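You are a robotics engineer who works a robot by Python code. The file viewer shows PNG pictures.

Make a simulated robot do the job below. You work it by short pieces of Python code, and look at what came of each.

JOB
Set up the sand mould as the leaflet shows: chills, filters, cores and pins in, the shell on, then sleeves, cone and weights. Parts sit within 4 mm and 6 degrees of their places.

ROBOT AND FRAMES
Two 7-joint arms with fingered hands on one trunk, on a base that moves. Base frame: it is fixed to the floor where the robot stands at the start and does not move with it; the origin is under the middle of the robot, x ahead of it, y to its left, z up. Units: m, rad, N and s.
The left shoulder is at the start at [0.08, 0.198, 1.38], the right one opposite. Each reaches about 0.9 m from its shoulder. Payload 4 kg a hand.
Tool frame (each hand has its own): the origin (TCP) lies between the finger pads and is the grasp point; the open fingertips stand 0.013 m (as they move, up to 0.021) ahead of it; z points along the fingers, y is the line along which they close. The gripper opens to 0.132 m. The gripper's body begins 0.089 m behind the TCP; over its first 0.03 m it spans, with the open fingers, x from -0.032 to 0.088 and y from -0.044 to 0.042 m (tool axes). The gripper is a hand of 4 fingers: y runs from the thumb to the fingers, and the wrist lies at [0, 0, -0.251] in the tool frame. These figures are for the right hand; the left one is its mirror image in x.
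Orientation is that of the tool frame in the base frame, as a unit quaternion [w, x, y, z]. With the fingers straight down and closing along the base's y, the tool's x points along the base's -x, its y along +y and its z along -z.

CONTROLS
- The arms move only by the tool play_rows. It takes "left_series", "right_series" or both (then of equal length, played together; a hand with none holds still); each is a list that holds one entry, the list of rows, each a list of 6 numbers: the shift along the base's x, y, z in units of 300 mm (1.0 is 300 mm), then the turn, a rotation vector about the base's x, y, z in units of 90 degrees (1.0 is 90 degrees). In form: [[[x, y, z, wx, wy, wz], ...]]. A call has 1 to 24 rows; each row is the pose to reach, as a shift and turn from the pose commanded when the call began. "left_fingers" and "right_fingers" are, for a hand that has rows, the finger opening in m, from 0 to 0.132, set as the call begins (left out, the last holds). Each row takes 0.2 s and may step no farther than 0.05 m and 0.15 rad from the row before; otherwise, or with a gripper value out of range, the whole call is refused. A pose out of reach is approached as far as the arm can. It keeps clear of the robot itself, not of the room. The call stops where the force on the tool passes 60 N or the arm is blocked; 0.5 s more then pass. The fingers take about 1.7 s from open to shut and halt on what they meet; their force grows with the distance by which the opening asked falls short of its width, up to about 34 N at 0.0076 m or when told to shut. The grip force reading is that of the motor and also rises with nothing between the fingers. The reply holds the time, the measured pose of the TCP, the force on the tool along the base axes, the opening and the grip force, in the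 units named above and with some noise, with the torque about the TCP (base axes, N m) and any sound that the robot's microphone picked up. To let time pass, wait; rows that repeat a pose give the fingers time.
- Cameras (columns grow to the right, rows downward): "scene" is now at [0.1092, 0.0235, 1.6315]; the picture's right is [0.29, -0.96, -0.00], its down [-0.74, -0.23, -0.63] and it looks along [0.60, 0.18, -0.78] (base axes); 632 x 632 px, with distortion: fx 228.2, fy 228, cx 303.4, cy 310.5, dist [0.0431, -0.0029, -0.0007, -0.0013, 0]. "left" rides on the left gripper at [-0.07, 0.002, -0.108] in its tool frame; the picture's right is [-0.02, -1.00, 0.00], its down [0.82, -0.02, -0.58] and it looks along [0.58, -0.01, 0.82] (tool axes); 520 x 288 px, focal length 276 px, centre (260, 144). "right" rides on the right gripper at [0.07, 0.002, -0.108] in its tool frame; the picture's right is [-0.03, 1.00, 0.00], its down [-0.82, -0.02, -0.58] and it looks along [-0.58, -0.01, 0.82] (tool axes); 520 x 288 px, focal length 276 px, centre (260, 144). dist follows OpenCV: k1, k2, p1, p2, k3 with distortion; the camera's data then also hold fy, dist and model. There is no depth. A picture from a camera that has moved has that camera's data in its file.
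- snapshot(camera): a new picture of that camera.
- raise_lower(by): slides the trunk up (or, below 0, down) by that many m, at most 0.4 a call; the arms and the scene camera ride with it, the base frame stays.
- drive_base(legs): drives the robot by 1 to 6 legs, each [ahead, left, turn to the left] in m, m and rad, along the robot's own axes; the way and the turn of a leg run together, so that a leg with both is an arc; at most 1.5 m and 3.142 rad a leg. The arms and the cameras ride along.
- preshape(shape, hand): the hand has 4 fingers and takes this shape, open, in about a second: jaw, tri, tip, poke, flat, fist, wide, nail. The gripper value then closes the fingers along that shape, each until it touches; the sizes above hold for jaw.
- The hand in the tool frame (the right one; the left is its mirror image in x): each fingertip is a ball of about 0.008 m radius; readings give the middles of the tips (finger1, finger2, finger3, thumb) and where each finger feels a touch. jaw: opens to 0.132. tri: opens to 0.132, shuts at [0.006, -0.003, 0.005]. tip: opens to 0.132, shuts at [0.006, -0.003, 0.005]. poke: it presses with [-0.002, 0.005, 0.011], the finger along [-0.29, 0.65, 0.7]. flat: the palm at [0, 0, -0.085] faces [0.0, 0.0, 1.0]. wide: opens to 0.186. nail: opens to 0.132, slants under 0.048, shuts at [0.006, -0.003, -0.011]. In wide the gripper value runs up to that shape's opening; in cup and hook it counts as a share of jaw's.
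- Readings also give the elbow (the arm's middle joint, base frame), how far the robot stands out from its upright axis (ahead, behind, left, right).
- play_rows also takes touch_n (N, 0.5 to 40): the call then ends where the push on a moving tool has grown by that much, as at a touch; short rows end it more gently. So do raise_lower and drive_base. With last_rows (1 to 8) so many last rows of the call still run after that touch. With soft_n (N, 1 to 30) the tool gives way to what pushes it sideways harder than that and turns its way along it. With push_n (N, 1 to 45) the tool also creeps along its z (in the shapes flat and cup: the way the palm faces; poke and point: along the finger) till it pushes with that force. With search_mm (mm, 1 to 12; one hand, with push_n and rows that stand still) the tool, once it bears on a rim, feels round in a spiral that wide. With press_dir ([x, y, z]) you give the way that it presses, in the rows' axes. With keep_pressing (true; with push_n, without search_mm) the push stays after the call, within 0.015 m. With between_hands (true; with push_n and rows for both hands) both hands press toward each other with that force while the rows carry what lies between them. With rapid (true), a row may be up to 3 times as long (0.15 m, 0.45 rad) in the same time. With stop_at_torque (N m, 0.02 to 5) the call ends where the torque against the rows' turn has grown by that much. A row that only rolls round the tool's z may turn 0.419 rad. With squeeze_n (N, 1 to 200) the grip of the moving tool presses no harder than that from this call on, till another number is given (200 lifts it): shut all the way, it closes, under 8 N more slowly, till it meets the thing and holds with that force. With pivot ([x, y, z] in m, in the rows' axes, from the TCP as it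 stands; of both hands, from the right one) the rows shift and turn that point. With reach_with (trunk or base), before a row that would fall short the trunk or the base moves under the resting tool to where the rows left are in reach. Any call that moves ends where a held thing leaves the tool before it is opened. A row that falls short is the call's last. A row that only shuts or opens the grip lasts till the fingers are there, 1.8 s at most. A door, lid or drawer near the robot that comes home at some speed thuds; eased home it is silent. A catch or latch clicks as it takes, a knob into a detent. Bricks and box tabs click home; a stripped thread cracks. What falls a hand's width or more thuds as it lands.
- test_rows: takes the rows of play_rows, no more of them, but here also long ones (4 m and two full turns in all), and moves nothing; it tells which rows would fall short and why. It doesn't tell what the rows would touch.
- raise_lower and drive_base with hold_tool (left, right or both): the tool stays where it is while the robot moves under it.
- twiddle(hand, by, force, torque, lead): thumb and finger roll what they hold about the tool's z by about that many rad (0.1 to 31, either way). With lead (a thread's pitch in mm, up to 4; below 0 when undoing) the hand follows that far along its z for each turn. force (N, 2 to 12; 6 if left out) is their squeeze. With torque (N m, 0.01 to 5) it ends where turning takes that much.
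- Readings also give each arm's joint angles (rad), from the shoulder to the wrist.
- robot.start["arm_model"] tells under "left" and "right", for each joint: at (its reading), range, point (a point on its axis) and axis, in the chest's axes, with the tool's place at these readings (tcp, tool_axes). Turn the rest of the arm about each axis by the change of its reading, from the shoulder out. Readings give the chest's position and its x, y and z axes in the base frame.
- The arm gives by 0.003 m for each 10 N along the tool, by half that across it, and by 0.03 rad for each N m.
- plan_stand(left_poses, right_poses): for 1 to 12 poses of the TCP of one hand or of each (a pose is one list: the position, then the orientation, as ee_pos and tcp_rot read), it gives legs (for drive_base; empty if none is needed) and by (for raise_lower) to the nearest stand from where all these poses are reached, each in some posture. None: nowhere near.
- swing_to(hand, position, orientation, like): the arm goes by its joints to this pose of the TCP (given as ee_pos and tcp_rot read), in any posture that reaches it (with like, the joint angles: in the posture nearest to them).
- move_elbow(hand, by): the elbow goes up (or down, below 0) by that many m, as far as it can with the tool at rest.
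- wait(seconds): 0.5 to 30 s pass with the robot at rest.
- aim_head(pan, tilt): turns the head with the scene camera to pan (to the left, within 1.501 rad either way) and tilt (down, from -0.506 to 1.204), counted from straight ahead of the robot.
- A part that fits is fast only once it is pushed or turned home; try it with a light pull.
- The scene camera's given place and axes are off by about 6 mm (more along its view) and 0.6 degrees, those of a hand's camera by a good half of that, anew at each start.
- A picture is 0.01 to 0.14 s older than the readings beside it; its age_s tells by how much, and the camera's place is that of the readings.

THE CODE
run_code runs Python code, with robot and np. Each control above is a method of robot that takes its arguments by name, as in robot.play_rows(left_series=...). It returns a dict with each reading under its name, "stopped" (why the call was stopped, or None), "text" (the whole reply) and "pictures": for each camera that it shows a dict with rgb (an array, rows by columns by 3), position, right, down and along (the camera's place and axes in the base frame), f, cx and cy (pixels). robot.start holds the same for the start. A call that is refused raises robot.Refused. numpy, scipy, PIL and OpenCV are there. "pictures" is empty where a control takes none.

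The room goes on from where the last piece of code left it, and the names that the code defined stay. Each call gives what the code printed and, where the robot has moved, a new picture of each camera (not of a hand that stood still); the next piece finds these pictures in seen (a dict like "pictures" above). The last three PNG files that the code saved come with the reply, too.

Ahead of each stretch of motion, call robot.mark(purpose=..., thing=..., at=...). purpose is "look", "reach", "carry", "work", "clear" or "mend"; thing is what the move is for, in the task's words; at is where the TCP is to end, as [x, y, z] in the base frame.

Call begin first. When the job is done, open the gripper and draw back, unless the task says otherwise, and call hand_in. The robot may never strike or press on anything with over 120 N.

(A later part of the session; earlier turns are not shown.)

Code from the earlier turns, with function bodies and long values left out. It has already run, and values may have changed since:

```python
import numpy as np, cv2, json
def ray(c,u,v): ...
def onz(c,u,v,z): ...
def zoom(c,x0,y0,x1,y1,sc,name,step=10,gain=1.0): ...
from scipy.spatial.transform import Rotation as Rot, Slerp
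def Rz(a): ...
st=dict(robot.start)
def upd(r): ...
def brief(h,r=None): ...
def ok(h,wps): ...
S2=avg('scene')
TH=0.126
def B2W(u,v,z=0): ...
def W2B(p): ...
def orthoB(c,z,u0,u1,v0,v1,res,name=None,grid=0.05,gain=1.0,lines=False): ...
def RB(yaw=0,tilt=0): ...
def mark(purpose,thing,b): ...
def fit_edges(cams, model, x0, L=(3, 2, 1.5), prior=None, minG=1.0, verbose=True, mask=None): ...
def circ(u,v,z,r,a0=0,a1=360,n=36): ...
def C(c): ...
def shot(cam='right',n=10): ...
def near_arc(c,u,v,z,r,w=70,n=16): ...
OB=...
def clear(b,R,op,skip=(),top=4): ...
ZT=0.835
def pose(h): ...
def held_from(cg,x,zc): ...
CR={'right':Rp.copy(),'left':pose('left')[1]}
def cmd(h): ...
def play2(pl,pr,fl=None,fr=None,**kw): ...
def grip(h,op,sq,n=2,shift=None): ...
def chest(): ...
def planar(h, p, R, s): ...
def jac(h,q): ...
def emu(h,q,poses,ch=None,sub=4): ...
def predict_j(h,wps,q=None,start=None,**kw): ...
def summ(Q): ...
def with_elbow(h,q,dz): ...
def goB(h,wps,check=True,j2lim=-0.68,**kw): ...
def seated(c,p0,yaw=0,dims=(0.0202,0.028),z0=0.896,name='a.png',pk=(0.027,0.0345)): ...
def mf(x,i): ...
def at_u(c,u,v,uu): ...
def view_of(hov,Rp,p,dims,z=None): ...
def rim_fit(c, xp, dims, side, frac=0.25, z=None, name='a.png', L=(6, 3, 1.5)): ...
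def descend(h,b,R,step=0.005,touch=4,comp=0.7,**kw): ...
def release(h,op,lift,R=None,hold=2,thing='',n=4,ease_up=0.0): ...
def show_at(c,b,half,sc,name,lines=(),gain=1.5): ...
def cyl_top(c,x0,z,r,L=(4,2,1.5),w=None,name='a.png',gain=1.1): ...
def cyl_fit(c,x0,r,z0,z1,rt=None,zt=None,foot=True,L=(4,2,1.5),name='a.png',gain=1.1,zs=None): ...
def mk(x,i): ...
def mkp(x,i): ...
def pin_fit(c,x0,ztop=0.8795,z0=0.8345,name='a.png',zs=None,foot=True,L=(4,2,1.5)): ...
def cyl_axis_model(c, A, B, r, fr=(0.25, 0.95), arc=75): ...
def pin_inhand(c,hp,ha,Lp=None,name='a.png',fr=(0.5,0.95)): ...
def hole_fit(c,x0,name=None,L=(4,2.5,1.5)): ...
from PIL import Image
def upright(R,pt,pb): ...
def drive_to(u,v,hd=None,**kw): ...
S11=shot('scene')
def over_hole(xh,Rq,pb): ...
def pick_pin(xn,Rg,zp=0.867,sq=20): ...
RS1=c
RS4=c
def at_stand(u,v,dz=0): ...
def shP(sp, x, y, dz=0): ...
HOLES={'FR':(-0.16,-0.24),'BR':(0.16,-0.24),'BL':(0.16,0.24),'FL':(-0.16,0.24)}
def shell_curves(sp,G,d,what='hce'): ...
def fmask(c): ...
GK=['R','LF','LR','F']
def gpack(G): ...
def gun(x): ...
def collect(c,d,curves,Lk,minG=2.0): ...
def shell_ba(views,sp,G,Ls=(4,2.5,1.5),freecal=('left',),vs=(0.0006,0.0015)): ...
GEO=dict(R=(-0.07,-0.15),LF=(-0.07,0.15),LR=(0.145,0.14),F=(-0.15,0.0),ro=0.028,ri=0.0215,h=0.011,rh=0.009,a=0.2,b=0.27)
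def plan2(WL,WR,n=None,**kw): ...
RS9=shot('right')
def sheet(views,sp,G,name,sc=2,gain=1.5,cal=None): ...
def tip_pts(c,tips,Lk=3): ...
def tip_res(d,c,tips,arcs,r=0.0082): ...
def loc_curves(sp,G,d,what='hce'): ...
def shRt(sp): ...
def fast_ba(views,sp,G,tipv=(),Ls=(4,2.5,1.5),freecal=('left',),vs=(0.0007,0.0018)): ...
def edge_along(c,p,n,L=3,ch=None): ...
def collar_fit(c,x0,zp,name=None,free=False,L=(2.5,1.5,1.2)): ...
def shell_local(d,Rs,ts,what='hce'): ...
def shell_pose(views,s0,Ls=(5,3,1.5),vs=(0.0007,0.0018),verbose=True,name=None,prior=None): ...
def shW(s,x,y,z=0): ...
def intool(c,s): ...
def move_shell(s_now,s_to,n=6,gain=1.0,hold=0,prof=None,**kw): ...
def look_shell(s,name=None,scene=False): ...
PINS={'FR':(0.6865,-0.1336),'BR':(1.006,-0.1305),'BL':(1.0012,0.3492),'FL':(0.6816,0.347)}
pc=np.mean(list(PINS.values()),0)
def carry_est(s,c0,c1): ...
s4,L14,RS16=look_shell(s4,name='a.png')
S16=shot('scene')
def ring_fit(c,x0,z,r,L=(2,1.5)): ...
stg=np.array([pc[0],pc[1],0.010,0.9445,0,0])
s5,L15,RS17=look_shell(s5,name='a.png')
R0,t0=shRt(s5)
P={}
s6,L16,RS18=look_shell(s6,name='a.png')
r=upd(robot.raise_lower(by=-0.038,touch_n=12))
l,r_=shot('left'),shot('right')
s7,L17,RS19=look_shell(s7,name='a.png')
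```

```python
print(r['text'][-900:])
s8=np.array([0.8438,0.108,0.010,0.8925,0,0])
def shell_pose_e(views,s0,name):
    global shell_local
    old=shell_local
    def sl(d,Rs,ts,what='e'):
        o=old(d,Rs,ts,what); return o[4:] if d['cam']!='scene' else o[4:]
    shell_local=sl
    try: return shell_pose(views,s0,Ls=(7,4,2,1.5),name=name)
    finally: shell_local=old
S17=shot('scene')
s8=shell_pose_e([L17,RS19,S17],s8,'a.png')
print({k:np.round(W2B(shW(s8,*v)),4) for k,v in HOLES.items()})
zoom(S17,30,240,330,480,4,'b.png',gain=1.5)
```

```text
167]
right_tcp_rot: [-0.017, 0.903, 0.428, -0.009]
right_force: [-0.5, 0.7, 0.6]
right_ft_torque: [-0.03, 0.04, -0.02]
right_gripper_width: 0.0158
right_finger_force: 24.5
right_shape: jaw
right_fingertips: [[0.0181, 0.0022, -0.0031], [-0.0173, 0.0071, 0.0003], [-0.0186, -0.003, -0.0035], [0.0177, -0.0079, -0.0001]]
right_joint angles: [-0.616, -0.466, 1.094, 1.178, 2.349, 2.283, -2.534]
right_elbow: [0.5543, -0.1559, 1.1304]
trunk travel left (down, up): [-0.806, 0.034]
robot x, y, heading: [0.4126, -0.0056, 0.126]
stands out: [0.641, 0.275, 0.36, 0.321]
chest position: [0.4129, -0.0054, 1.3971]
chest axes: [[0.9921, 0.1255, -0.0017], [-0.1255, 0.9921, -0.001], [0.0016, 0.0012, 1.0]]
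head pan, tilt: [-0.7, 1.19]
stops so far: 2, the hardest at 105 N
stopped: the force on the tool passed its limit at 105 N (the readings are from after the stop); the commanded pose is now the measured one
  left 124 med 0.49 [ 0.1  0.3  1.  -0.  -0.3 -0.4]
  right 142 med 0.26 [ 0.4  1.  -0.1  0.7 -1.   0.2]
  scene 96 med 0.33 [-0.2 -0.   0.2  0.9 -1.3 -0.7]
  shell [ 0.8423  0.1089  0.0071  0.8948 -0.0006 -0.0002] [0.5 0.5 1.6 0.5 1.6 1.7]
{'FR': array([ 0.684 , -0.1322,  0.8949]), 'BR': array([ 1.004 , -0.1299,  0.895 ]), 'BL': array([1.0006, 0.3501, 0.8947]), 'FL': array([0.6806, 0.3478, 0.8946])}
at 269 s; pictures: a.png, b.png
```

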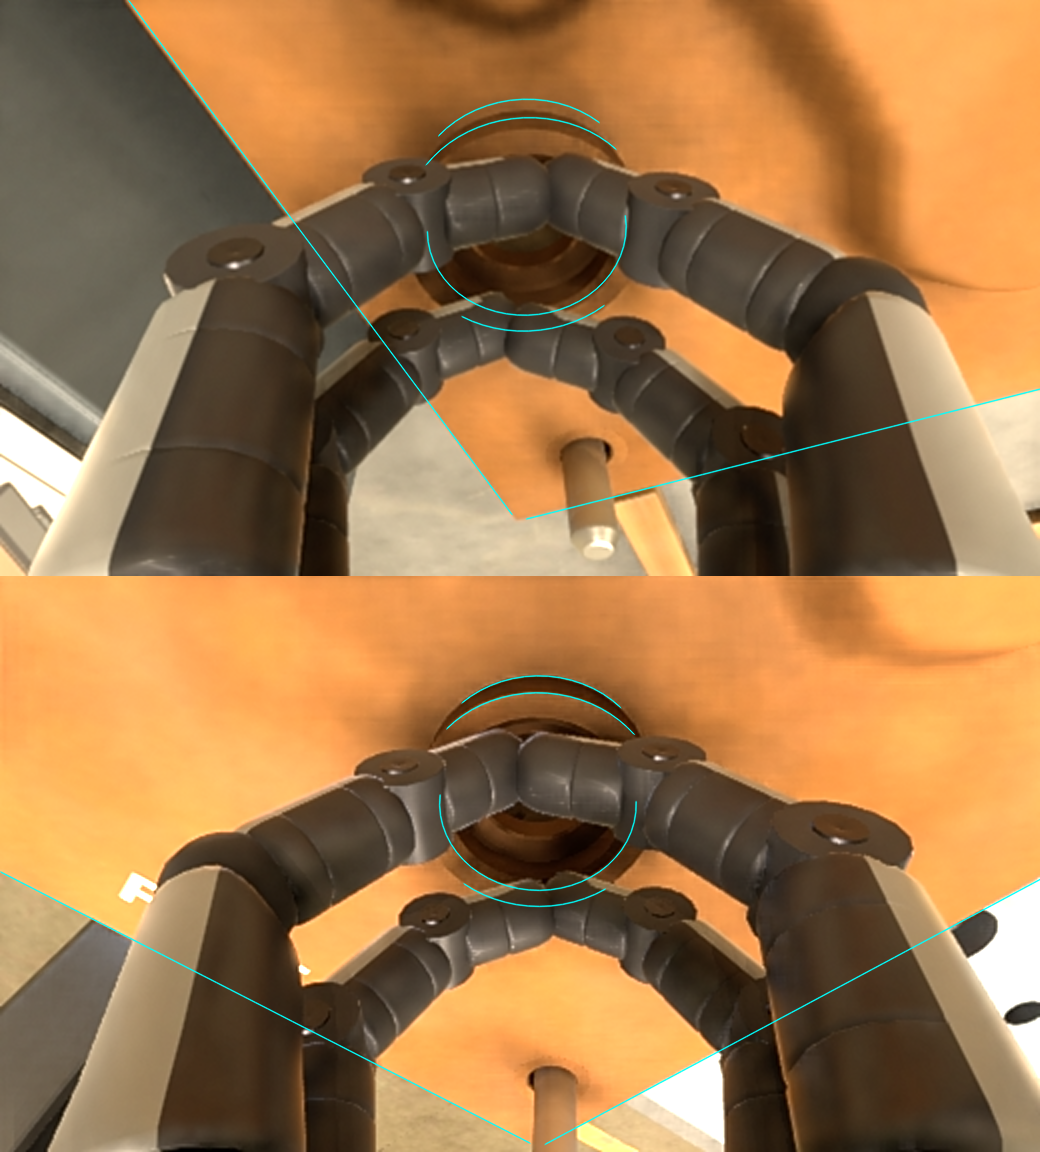

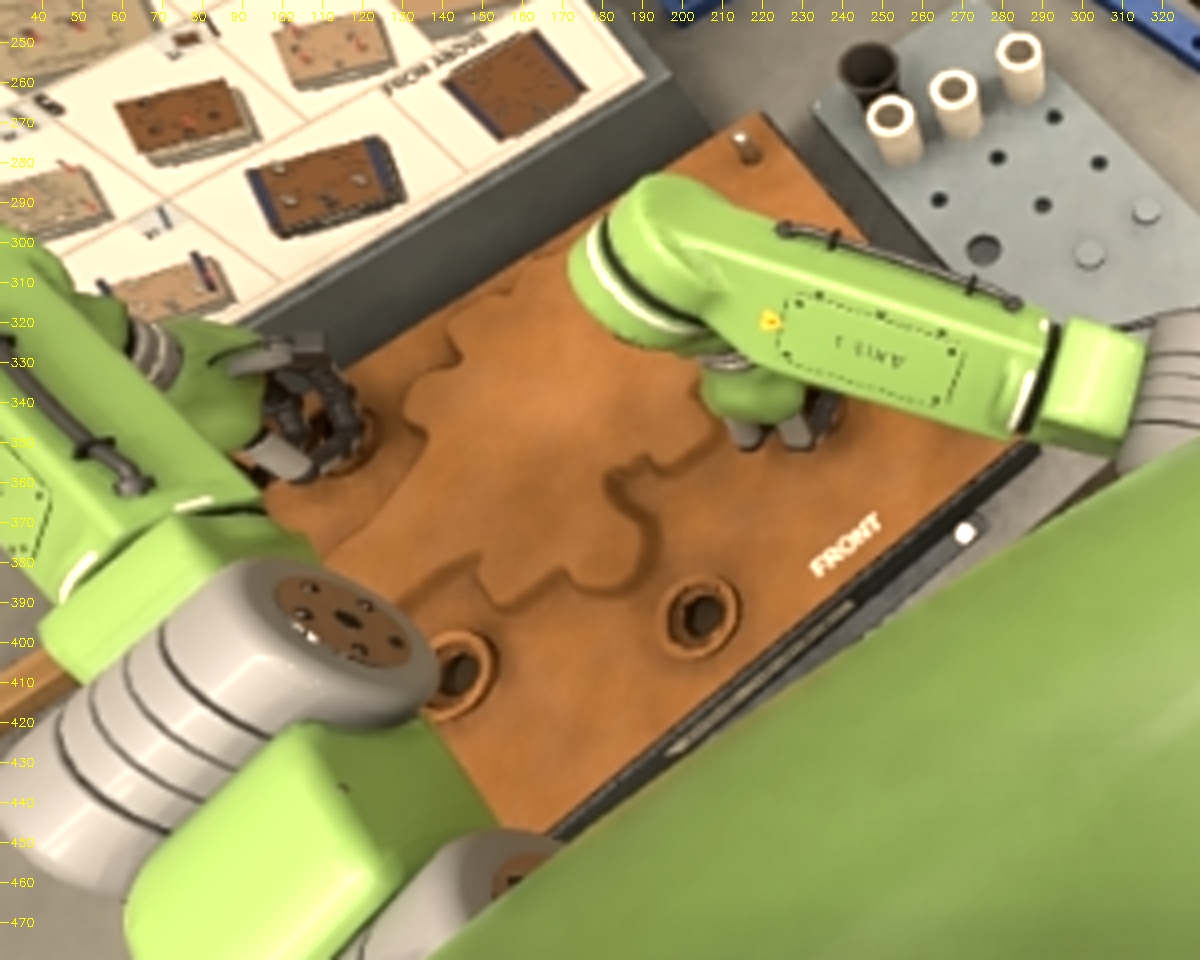

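```python
for h in ('left','right'): CR[h]=pose(h)[1]
mark('clear','shell',(0.775,-0.045,1.0))
pl,Rl=cmd('left'); pr,Rr=cmd('right')
WL=[(W2B(pl)+[0,0,0.03],Rl),(W2B(pl)+[-0.01,0.005,0.085],RB(245,0))]
WR=[(W2B(pr)+[0,0,0.03],Rr),(W2B(pr)+[0.012,-0.008,0.085],RB(212,0))]
ps=plan2(WL,WR,vmax=0.02,wmax=0.1,rad=0.02)
r=play2(ps['left'],ps['right'],0.06,0.046); brief('left'); brief('right')
L18=shot('left'); RS20=shot('right'); S18=shot('scene')
s8=shell_pose([L18,RS20,S18],np.array([0.8435,0.108,0.009,0.8925,0,0]),name='a.png',Ls=(4,2.5,1.5))
print({k:np.round(W2B(shW(s8,*v)),4) for k,v in HOLES.items()})
```

```text
left 6 j2min 0.15 j3 0.91..1.17 j4min 0.43 |j5|max 0.77 |j6|max 2.20 j7 0.04..0.11 end [ 0.23  0.15  1.17  0.44  0.77 -2.2   0.11]
  right 6 j2min -0.51 j3 1.10..1.35 j4min 1.12 |j5|max 2.34 |j6|max 2.56 j7 -2.59..-2.55 end [-0.6  -0.51  1.35  1.12  2.11  2.56 -2.56]
   every row is in reach
left t 271.4 p [0.9369 0.3763 0.9956] z [ 0.0022 -0.0009 -1.    ] yaw -108.1 F [0.9, -0.7, 0.1] T [0.04, 0.01, -0.03] w 0.059 gf 0.1 stop None
right t 271.4 p [0.7856 0.047  0.996 ] z [ 0.0082 -0.0084 -1.    ] yaw -140.7 F [0.6, 0.2, 0.4] T [0.01, -0.03, -0.02] w 0.0466 gf 0.0 stop None
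  left 181 med 0.21 [ 0.1 -0.9 -0.4  0.7  0.5 -1.4]
  right 241 med 0.18 [-0.4 -0.5 -0.6  0.5 -1.4  0.7]
  scene 184 med 0.29 [-0.4  0.   0.3 -1.1 -1.1  0.2]
  shell [ 0.8423  0.11    0.0095  0.8948 -0.0012 -0.0009] [0.6 0.6 1.4 0.5 1.6 1.8]
{'FR': array([ 0.6846, -0.1315,  0.8949]), 'BR': array([ 1.0046, -0.1285,  0.8952]), 'BL': array([1.    , 0.3515, 0.8946]), 'FL': array([0.68  , 0.3484, 0.8943])}
at 271 s; pictures: scene, right, left, a.png
```

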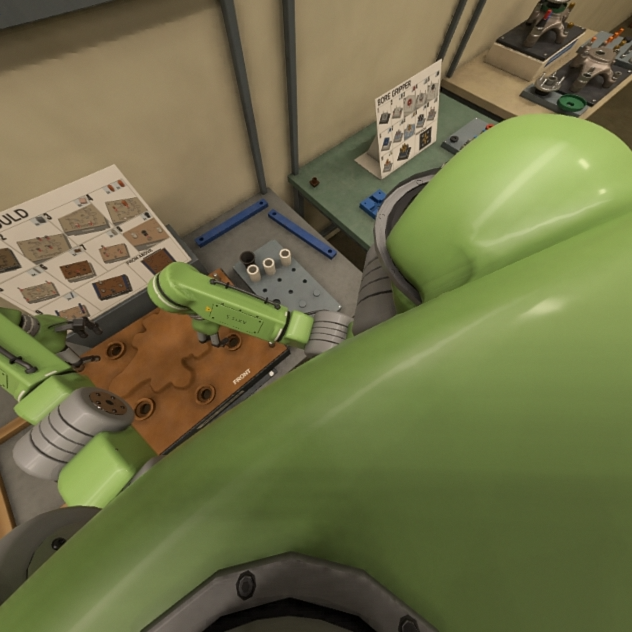

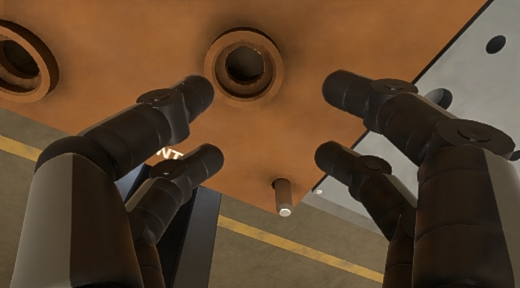

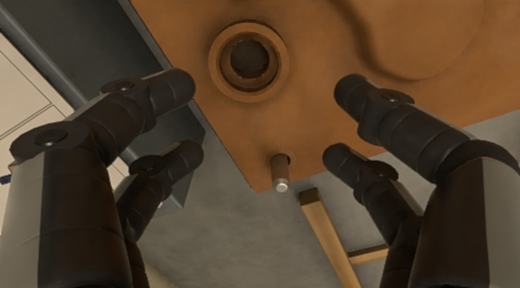

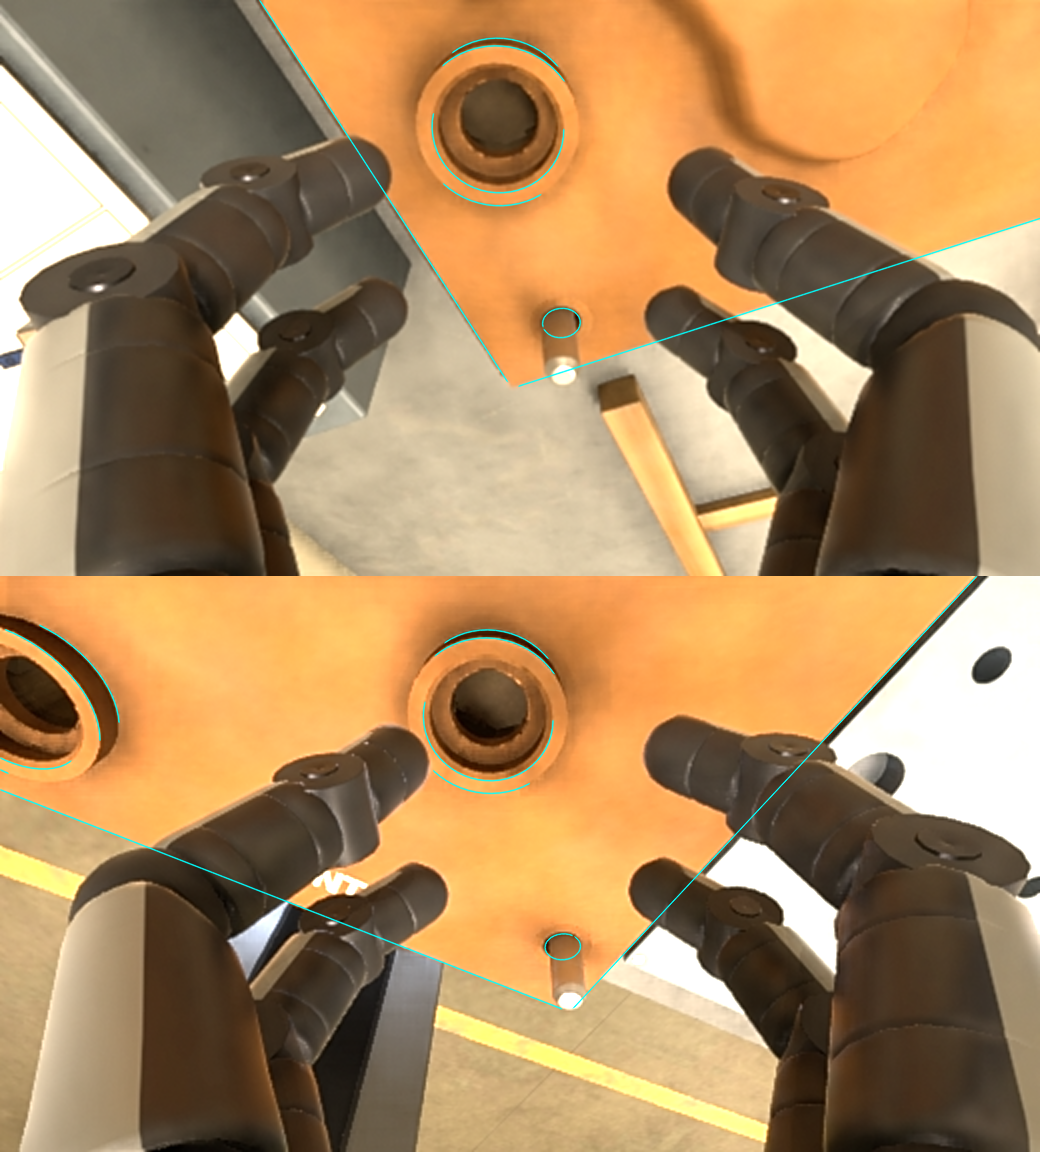

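```python
ZS=0.8946
def pin_on_shell(c,k,name):
    d=C(c); x0=PINS[k]
    xt=fit_edges([d],lambda x,i:[circ(x[0],x[1],0.931,0.0049,n=24)],x0,L=(4,2,1.5),verbose=False)
    h=W2B(shW(s8,*HOLES[k])); print(k,c['cam'],'pin top',np.round((xt-x0)*1000,1),'hole (joint fit)',np.round((h[:2]-x0)*1000,1))
    show_at(c,(x0[0],x0[1],0.912),32,10,name,[circ(xt[0],xt[1],0.931,0.0049),circ(h[0],h[1],ZS,0.009),circ(x0[0],x0[1],ZS,0.008)],gain=1.6)
pin_on_shell(RS20,'FR','a.png'); pin_on_shell(L18,'BL','b.png')
for c in (L18,RS20): print(shell_pose([c],s8,verbose=False,prior=np.array([0.01,0.01,0.003,0.0003,0.0005,0.0005])))
print(collar_fit(RS20,W2B(shW(s8,*GEO['R'])),ZS),collar_fit(L18,W2B(shW(s8,*GEO['LR'])),ZS))
sN=np.array([pc[0],pc[1],0.010,ZS,0,0]); print({k:np.round(W2B(shW(sN,*GEO[k])),4) for k in GK})
```

```text
FR right pin top [-1.5  0.1] hole (joint fit) [-1.9  2.1]
BL left pin top [0.3 2.4] hole (joint fit) [-1.2  2.3]
[ 0.8425  0.1112  0.0074  0.8948 -0.0012 -0.0009]
[ 0.8416  0.1091  0.0106  0.8947 -0.0012 -0.0009]
  n 128 med|res| 0.14 out 6
  n 128 med|res| 0.08 out 0
[ 0.7732 -0.0418] [0.9865 0.2524]
{'R': array([ 0.7753, -0.0427,  0.8946]), 'LF': array([0.7723, 0.2573, 0.8946]), 'LR': array([0.9874, 0.2495, 0.8946]), 'F': array([0.6938, 0.1065, 0.8946])}
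at 271 s; pictures: a.png, b.png
```

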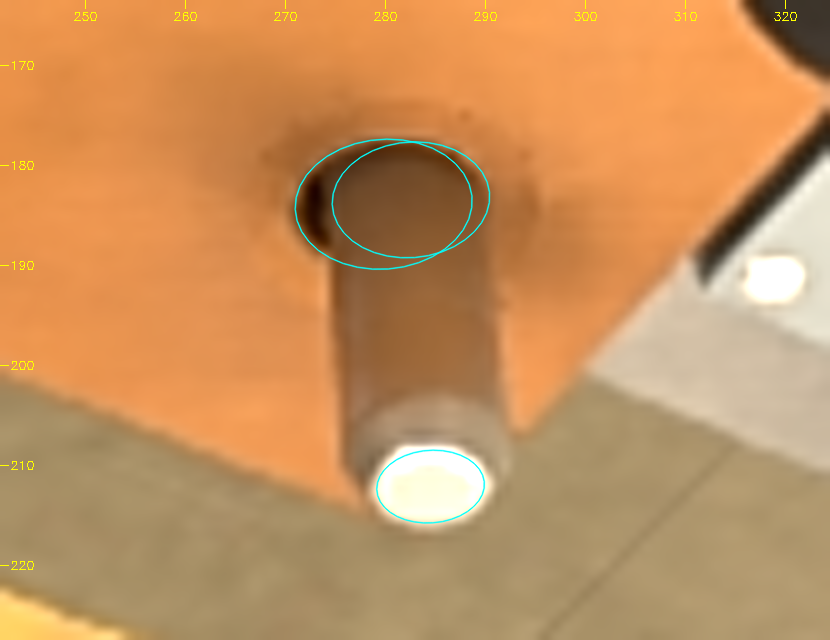

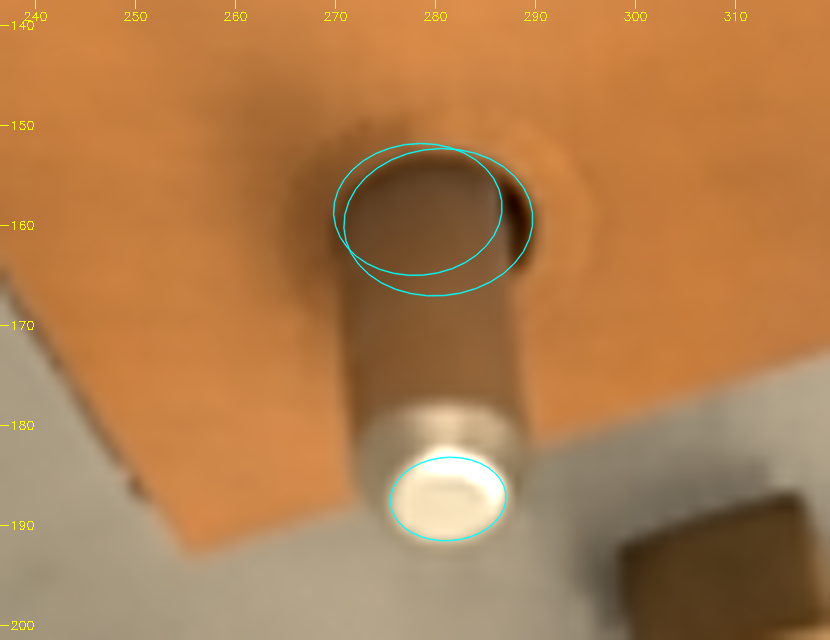

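```python
OB['mould']=('box',0.8435,0.108,0,0.41,0.55,0.896)
def best_yaw(nm,z,op,skip,yaws=range(-30,200,15)):
    o=OB[nm]; out=[]
    for y in yaws: out.append((y,clear((o[1],o[2],z),RB(y,0),op,skip=skip+('tray',),top=1)[0]))
    return out
print('s1',best_yaw('s1',0.889,0.044,('s1',)))
print('s2',best_yaw('s2',0.889,0.044,('s1','s2')))
print('s3',best_yaw('s3',0.889,0.044,('s1','s2','s3')))
print(clear((OB['s1'][1],OB['s1'][2],0.889),RB(90,0),0.044))
for yaw in (60,90,120):
    R=RB(yaw,0); g=np.array([0.9392,-0.3858,0.889]); W=[(g+[-0.03,0.05,0.11],R),(g+[0,0,0.045],R),(g,R)]
    print(yaw,summ(predict_j('right',W)))
for nm,Pk in (('pl',None),):
  for yaw in (183,200,220):
    W=[((0.70,0.42,1.08),RB(yaw,0))]; print('left',yaw,summ(predict_j('left',W)))
```

```text
s1 [(-30, ('s2', -0.9)), (-15, ('s2', 1.3)), (0, ('s2', 3.1)), (15, ('s2', -0.9)), (30, ('s2', 1.3)), (45, ('s2', 9.2)), (60, ('s2', 19.6)), (75, ('s2', 28.8)), (90, ('s2', 31.4)), (105, ('s2', 22.6)), (120, ('s2', 12.2)), (135, ('s2', 3.2)), (150, ('s2', -0.9)), (165, ('s2', 1.3)), (180, ('s2', 3.1)), (195, ('s2', -0.9))]
s2 [(-30, ('s3', -7.8)), (-15, ('s3', -1.7)), (0, ('s3', -6.8)), (15, ('s3', -8.8)), (30, ('s3', -3.1)), (45, ('s3', 6.8)), (60, ('s3', 16.0)), (75, ('cone', 8.0)), (90, ('cone', 0.5)), (105, ('cone', -1.3)), (120, ('s3', -1.4)), (135, ('s3', -8.2)), (150, ('s3', -7.8)), (165, ('s3', -1.7)), (180, ('s3', -6.8)), (195, ('s3', -8.8))]
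s3 [(-30, ('cone', 1.1)), (-15, ('cone', 10.3)), (0, ('cone', 1.6)), (15, ('cone', -7.3)), (30, ('cone', -16.2)), (45, ('cone', -19.0)), (60, ('cone', -16.8)), (75, ('cone', -12.9)), (90, ('cone', -16.8)), (105, ('cone', -19.1)), (120, ('cone', -16.6)), (135, ('cone', -7.7)), (150, ('cone', 1.1)), (165, ('cone', 10.3)), (180, ('cone', 1.6)), (195, ('cone', -7.3))]
[('s1', 6.0), ('s2', 31.4), ('tray', 38.5), ('cone', 68.0)]
60 j2min -0.54 j3 0.28..1.37 j4min 1.12 |j5|max 2.36 |j6|max 2.81 j7 -2.50..-0.54 end [ 0.28  0.27  0.28  1.22  2.36  2.22 -0.54]
90 j2min -0.55 j3 0.46..1.37 j4min 1.09 |j5|max 2.39 |j6|max 2.70 j7 -2.51..-1.04 end [ 0.28  0.2   0.46  1.09  2.39  2.17 -1.04]
120 j2min -0.55 j3 0.60..1.37 j4min 0.97 |j5|max 2.42 |j6|max 2.61 j7 -2.52..-1.53 end [ 0.28  0.14  0.6   0.97  2.42  2.12 -1.53]
left 183 j2min -0.61 j3 1.16..1.66 j4min 0.50 |j5|max 1.28 |j6|max 2.85 j7 -1.16..0.09 end [ 0.92 -0.61  1.66  1.01  1.28 -2.85 -1.16]
left 200 j2min -0.61 j3 1.16..1.66 j4min 0.50 |j5|max 1.29 |j6|max 2.85 j7 -0.86..0.10 end [ 0.92 -0.61  1.66  1.01  1.29 -2.85 -0.86]
left 220 j2min -0.61 j3 1.16..1.66 j4min 0.50 |j5|max 1.29 |j6|max 2.85 j7 -0.51..0.10 end [ 0.92 -0.61  1.66  1.01  1.29 -2.85 -0.51]
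at 271 s; pictures: none, as the robot has not moved
```

```python
orthoB(C(S16),0.825,0.75,1.35,-0.7,-0.1,0.0006,'a.png',gain=1.3)
orthoB(C(S11),0.825,0.75,1.35,-0.7,-0.1,0.0006,'b.png',gain=1.3)
def quat(R): q=Rot.from_matrix(R).as_quat(); return [q[3],q[0],q[1],q[2]]
for h,yaws in (('right',(90,270)),('left',(90,270))):
  for yaw in yaws:
    poses=[list(B2W(1.24,-0.34,z))+quat(RB(yaw,0)) for z in (0.822,0.90)]
    o=robot.plan_stand(**{h+'_poses':[[float(a) for a in p] for p in poses]}); print(h,yaw,o['text'][-400:] if isinstance(o,dict) else o)
```

```text
right 90 legs: [[0.225, -0.075, 0.0]]
by: -0.3
right 270 legs: [[0.225, -0.075, 0.0]]
by: -0.3
left 90 legs: [[0.075, -0.225, 0.0], [0.0, 0.0, -1.047]]
by: -0.3
left 270 legs: [[0.075, -0.225, 0.0], [0.0, 0.0, -1.047]]
by: -0.3
at 271 s; pictures: scene, a.png, b.png
```

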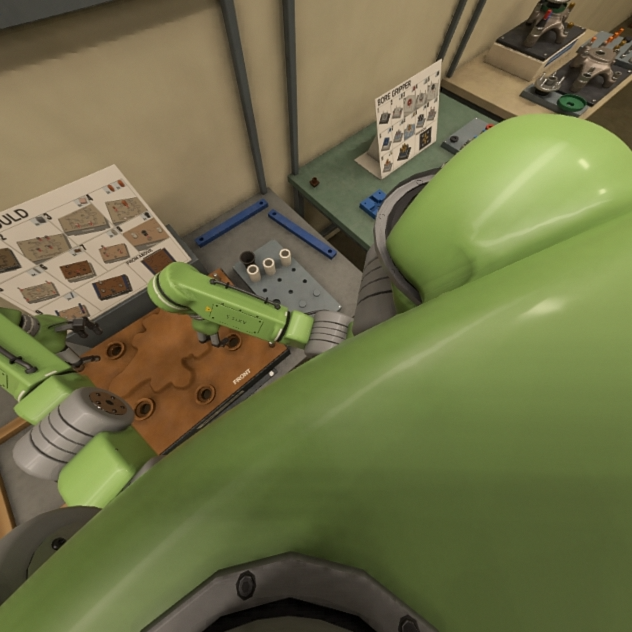

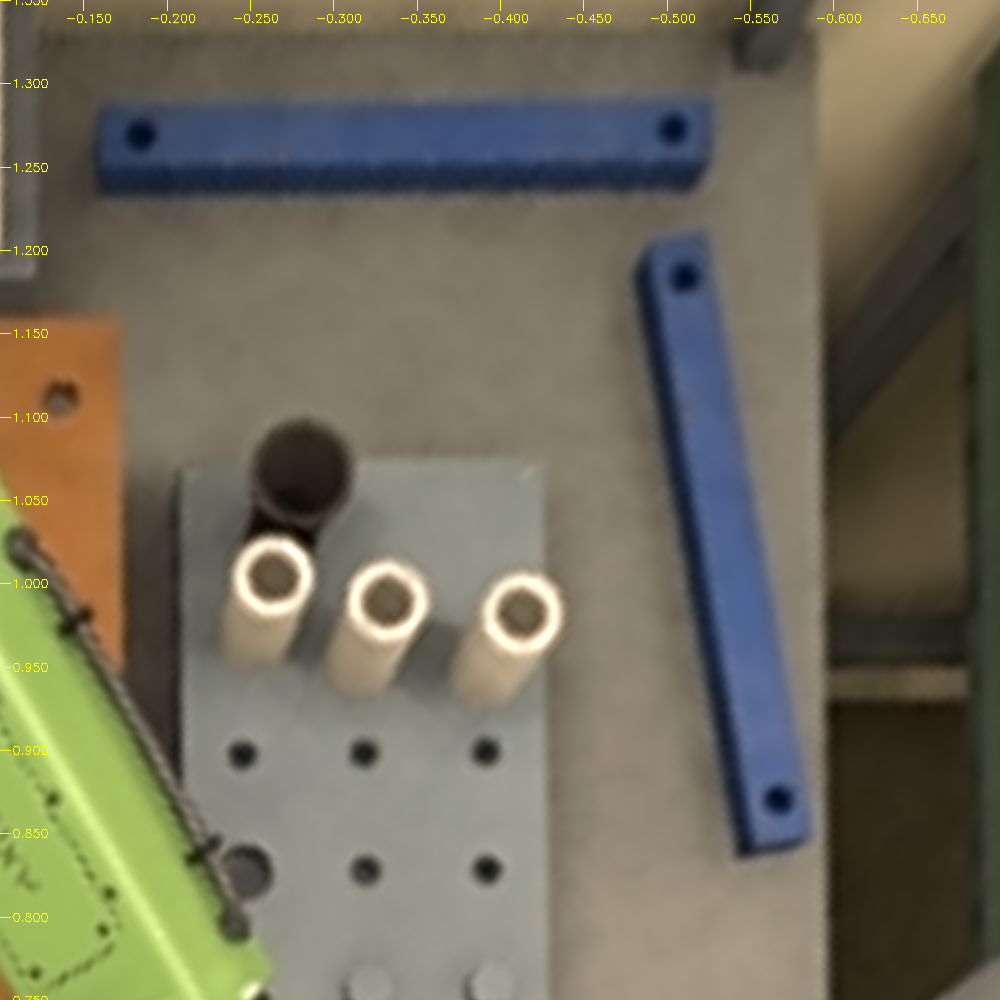

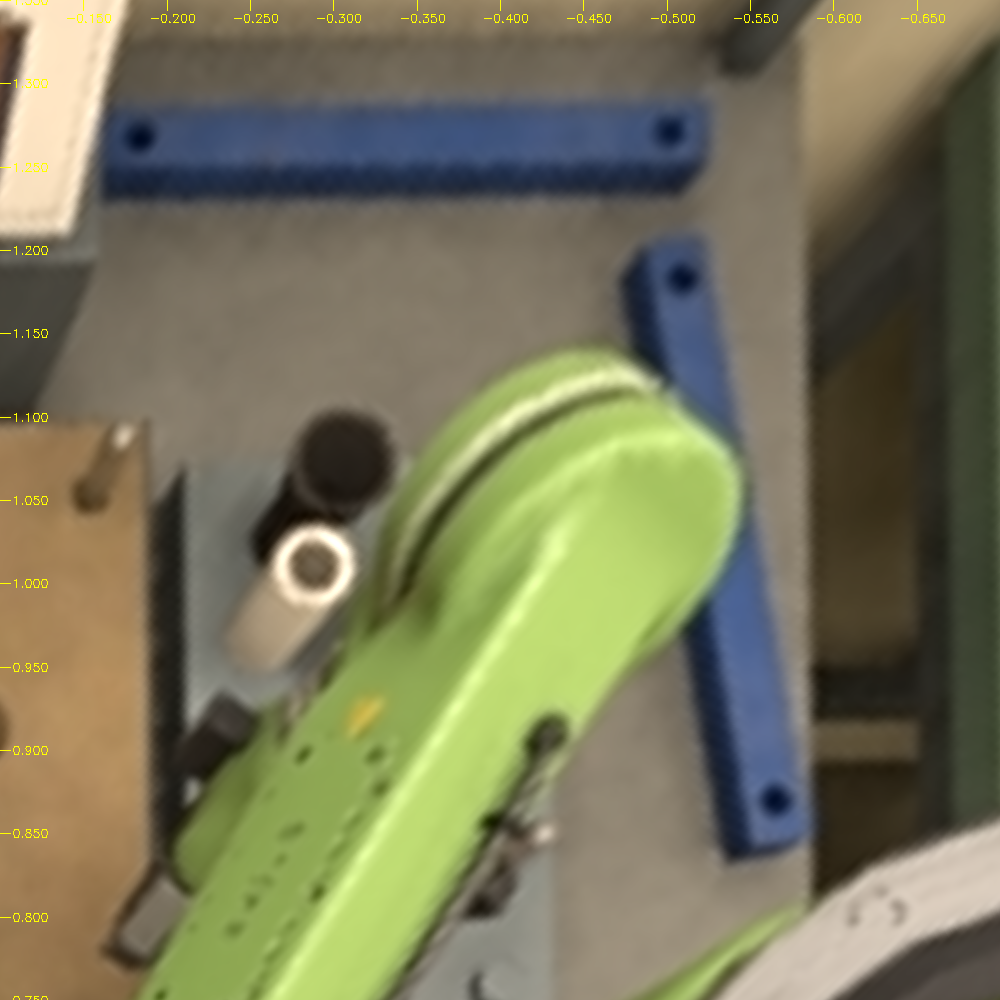

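```python
def big(c,g=2.2): return zoom(c,0,0,520,288,2,'tmp.bmp',step=40,gain=g)
Image.fromarray(np.vstack([big(RS1),big(RS4)])).save('a.png')
Image.fromarray(np.vstack([big(RS9),big(RS20)])).save('b.png')
for c in (RS1,RS4,RS9,RS20): print(W2B(np.array(c['position'])))
```

```text
[0.7126 0.2962 1.0843]
[0.735 0.315 1.089]
[0.8018 0.5824 1.0902]
[ 0.8445 -0.0152  1.1041]
at 271 s; pictures: a.png, b.png
```

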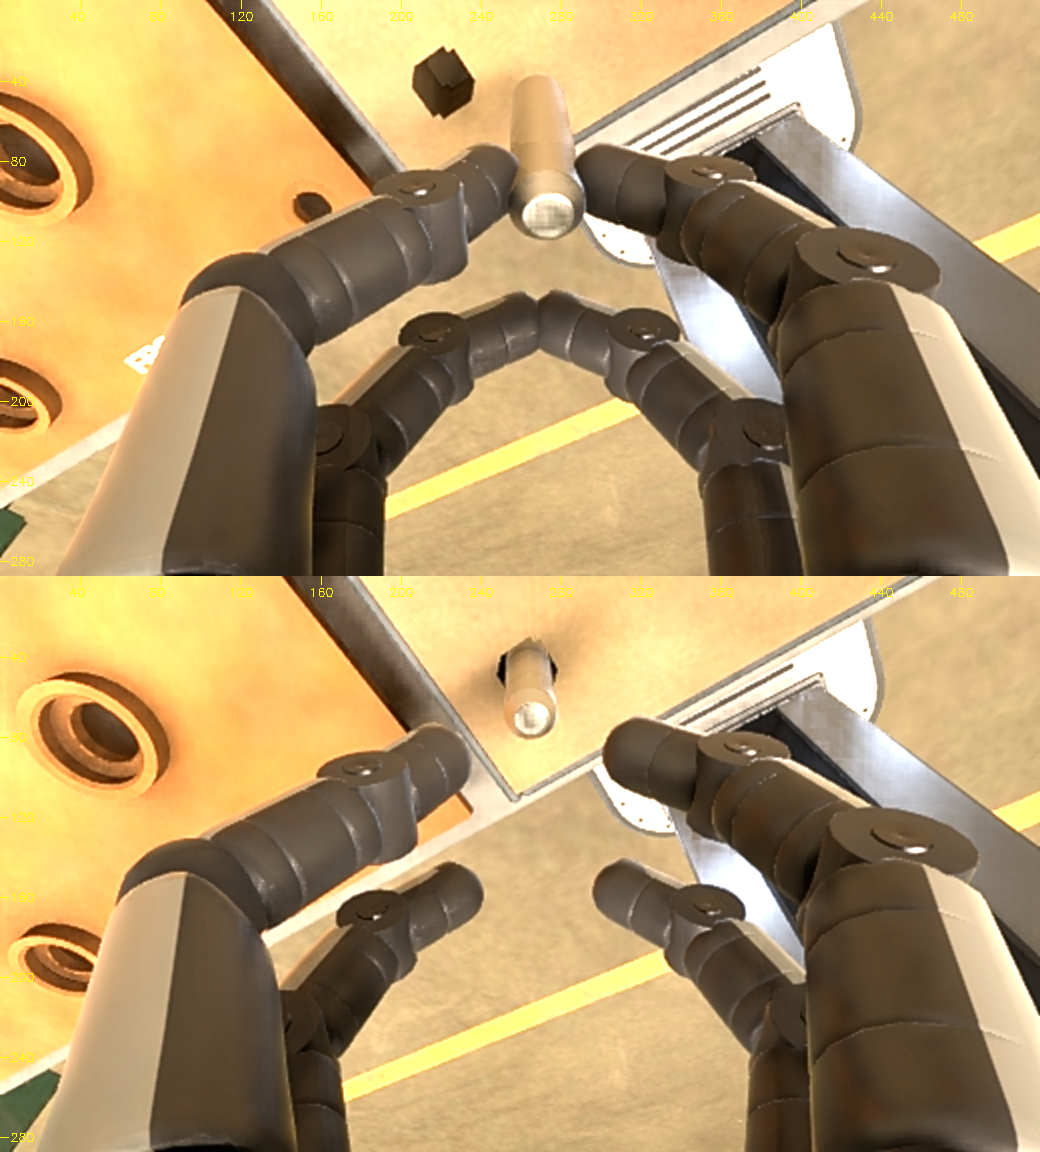

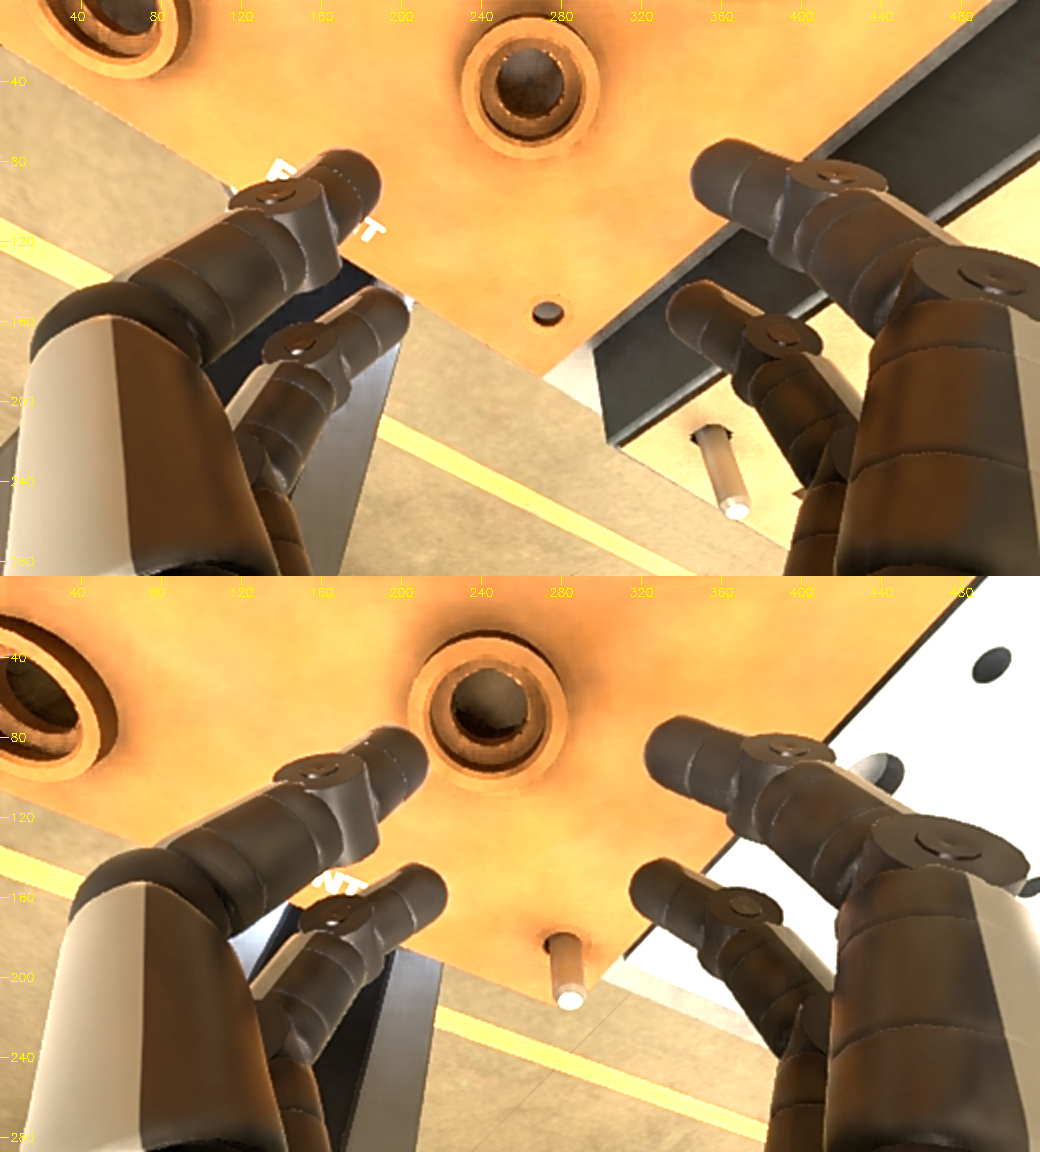

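```python
def rframe(P,rb,hd): return Rz(-(hd-TH))[:2,:2]@(W2B(P)[:2]-rb)
A=[];b=[]
for c,rb_,hd,pts in ((RS1,(0.338,0.2094),0.128,[(398,57),(520,150)]),(RS20,(0.405,-0.057),0.126,[(221,193),(208,288)]),(RS9,(0.3771,0.525),0.12,[(203,152),(170,288)])):
    d=C(c)
    for u,v in pts:
        o=rframe(d['position'],np.array(rb_),hd); e=rframe(d['position']+ray(d,u,v),np.array(rb_),hd)-o; e/=np.linalg.norm(e); n=np.array([-e[1],e[0]]); A.append(n); b.append(n@o); print(o,e)
X=np.linalg.lstsq(np.array(A),np.array(b),rcond=None); print(X[0],np.array(A)@X[0]-b)
for z in (0.2,0.25,0.3,0.35): print(z,rframe(onz(C(RS1),398,57,z),np.array((0.338,0.2094)),0.128),rframe(onz(C(RS1),328,132,z),np.array((0.338,0.2094)),0.128))
print('right leg foot',W2B(onz(C(S2),642*0.632,662*0.632,0.0)))
print(robot.start['text'][:3000])
```

```text
[0.3745 0.0897] [-0.8951 -0.4459]
[0.3745 0.0897] [-0.8974 -0.4412]
[0.4361 0.0432] [-0.9404 -0.3402]
[0.4361 0.0432] [-0.939 -0.344]
[0.4208 0.0607] [-0.9294 -0.369 ]
[0.4208 0.0607] [-0.9223 -0.3864]
[-0.1464 -0.1692] [-0.0005  0.0025  0.0016 -0.001   0.0044 -0.0071]
0.2 [-0.1051 -0.1492] [-0.2475  0.1586]
0.25 [-0.0779 -0.1357] [-0.2122  0.1547]
0.3 [-0.0507 -0.1221] [-0.1769  0.1508]
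0.35 [-0.0235 -0.1086] [-0.1416  0.1469]
right leg foot [ 0.6409 -0.5824  0.    ]
t: 0.0
left_ee_pos: [0.4876, 0.272, 1.0397]
left_tcp_rot: [0.002, 0.001, 1.0, 0.001]
left_force: [-0.2, 0.2, -0.8]
left_ft_torque: [-0.03, 0.01, -0.02]
left_gripper_width: 0.1319
left_finger_force: 0.1
left_shape: jaw
left_fingertips: [[-0.0184, 0.0737, 0.0048], [0.0181, 0.0738, 0.0053], [0.0179, -0.0741, 0.0052], [-0.0178, -0.074, 0.0051]]
left_joint angles: [0.182, -0.319, 1.571, 0.731, 1.075, -2.615, 2.464]
left_elbow: [0.1944, 0.2209, 1.2061]
right_ee_pos: [0.4085, -0.2098, 1.0383]
right_tcp_rot: [0.0, -0.001, 1.0, -0.001]
right_force: [0.2, 0.4, 0.0]
right_ft_torque: [0.0, -0.03, 0.03]
right_gripper_width: 0.1322
right_finger_force: 0.1
right_shape: jaw
right_fingertips: [[0.0177, 0.0741, 0.0043], [-0.018, 0.0741, 0.0048], [-0.0182, -0.075, 0.0049], [0.0181, -0.0739, 0.0049]]
right_joint angles: [0.038, -0.738, 1.635, 1.166, 1.847, 2.861, 0.237]
right_elbow: [0.1222, -0.202, 1.1797]
trunk travel left (down, up): [-0.79, 0.05]
robot x, y, heading: [-0.0001, -0.0022, 0.003]
stands out: [0.582, 0.275, 0.356, 0.293]
chest position: [0.0024, -0.001, 1.3813]
chest axes: [[1.0, 0.0, -0.0016], [0.0, 1.0, -0.0002], [0.0016, 0.0002, 1.0]]
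head pan, tilt: [0.295, 0.887]
at 271 s; pictures: none, as the robot has not moved
```

```python
for yaw,tl in ((250,-15),(250,-30),(235,-30)):
  for P_ in ((0.62,0.55,1.13),(0.66,0.58,1.15)):
    W=[((0.88,0.42,1.09),RB(yaw,tl/2)),(P_,RB(yaw,tl))]; print('left',yaw,tl,P_,np.round(W2B(RB(yaw,tl)[:,2]),2),summ(predict_j('left',W)),ok('left',[(B2W(*w[0]),w[1]) for w in W])[0])
```

```text
left 250 -15 (0.62, 0.55, 1.13) [ 0.09  0.24 -0.97] j2min -0.43 j3 1.16..1.62 j4min 0.50 |j5|max 1.06 |j6|max 2.57 j7 -0.56..0.11 end [ 1.27 -0.42  1.6   1.04  1.06 -2.57 -0.56] True
left 250 -15 (0.66, 0.58, 1.15) [ 0.09  0.24 -0.97] j2min -0.24 j3 1.16..1.58 j4min 0.50 |j5|max 1.03 |j6|max 2.57 j7 -0.50..0.11 end [ 1.19 -0.17  1.54  0.85  1.03 -2.57 -0.5 ] True
left 250 -30 (0.62, 0.55, 1.13) [ 0.17  0.47 -0.87] j2min -0.60 j3 1.16..1.50 j4min 0.50 |j5|max 0.81 |j6|max 2.37 j7 -0.82..0.11 end [ 1.27 -0.6   1.41  1.48  0.81 -2.22 -0.82] True
left 250 -30 (0.66, 0.58, 1.15) [ 0.17  0.47 -0.87] j2min -0.42 j3 1.16..1.49 j4min 0.50 |j5|max 0.79 |j6|max 2.37 j7 -0.74..0.11 end [ 1.19 -0.4   1.42  1.29  0.78 -2.24 -0.74] True
left 235 -30 (0.62, 0.55, 1.13) [ 0.29  0.41 -0.87] j2min -0.57 j3 1.16..1.46 j4min 0.51 |j5|max 1.03 |j6|max 2.36 j7 -1.07..0.10 end [ 1.38 -0.56  1.4   1.46  1.03 -2.27 -1.07] True
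left 235 -30 (0.66, 0.58, 1.15) [ 0.29  0.41 -0.87] j2min -0.41 j3 1.16..1.45 j4min 0.51 |j5|max 0.99 |j6|max 2.36 j7 -0.99..0.10 end [ 1.28 -0.37  1.4   1.28  0.99 -2.27 -0.99] True
at 271 s; pictures: scene
```

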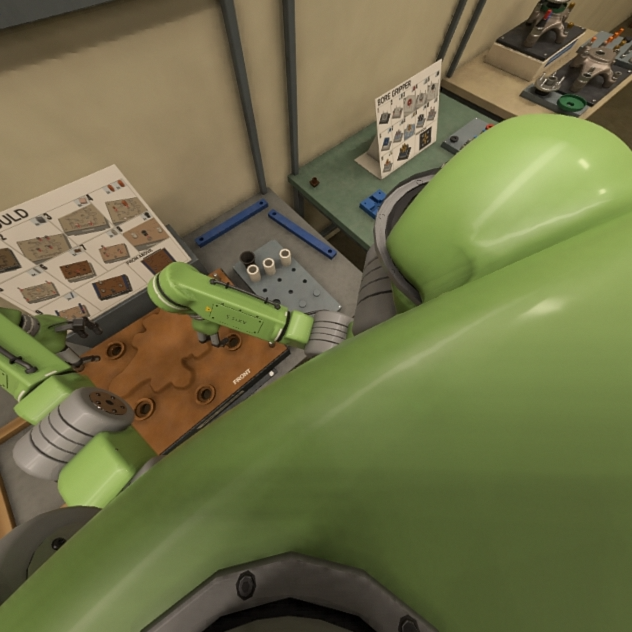

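```python
Rg=RB(90,0); g=np.array([0.9392,-0.3858,0.889])
mark('reach','first sleeve',g)
WL=[((0.88,0.42,1.09),RB(250,-10)),((0.66,0.58,1.15),RB(250,-20))]
WR=[(g+[-0.025,0.05,0.11],RB(100,0)),(g+[0,0,0.045],Rg)]
ps=plan2(WL,WR,vmax=0.038,wmax=0.135,rad=0.05)
r=play2(ps['left'],ps['right'],None,0.046); brief('left'); brief('right')
c=shot(); RS21=c
def sleeve_fit(c,x0,zt=0.896,name='a.png',free=False,L=(5,3,1.5)):
    d=C(c)
    def mk(x,i):
        z,ro,ri=(x[2],0.02,x[3]) if free else (zt,0.02,SRI)
        return [circ(x[0],x[1],z,ro,0,350,48),circ(x[0],x[1],z,ri,0,350,36)]
    x=fit_edges([d],mk,list(x0[:2])+([zt,SRI] if free else []),L=L); print('  sleeve',x)
    if name: show_at(c,(x[0],x[1],zt-0.01),65,5,name,mk(x,0)+[near_arc(d,x[0],x[1],ZT,0.02,80)],gain=1.1)
    return x
SRI=0.014
xf=sleeve_fit(c,g,free=True); xs=sleeve_fit(c,xf)
```

```text
left 19 j2min -0.30 j3 1.18..1.55 j4min 0.51 |j5|max 0.95 |j6|max 2.48 j7 -0.58..0.11 end [ 1.19 -0.26  1.51  1.01  0.95 -2.47 -0.58]
  right 19 j2min -0.54 j3 0.61..1.36 j4min 1.09 |j5|max 2.27 |j6|max 2.66 j7 -2.50..-1.15 end [ 0.28  0.15  0.61  1.09  2.27  2.34 -1.15]
   every row is in reach
left t 275.7 p [0.5818 0.6581 1.1515] z [ 0.0818  0.3289 -0.9409] yaw -102.7 F [0.0, -0.2, 0.4] T [0.0, 0.01, 0.0] w 0.059 gf 0.0 stop None
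right t 275.7 p [ 0.9798 -0.267   0.9354] z [-0.0085 -0.002  -1.    ] yaw 97.2 F [-0.2, 0.2, 1.2] T [0.01, -0.03, 0.02] w 0.0466 gf 0.1 stop None
  n 84 med|res| 0.09 out 0
  sleeve [ 0.9404 -0.3899  0.9024  0.0141]
  n 84 med|res| 0.60 out 34
  sleeve [ 0.9401 -0.3876]
at 276 s; pictures: scene, right, left, a.png
```

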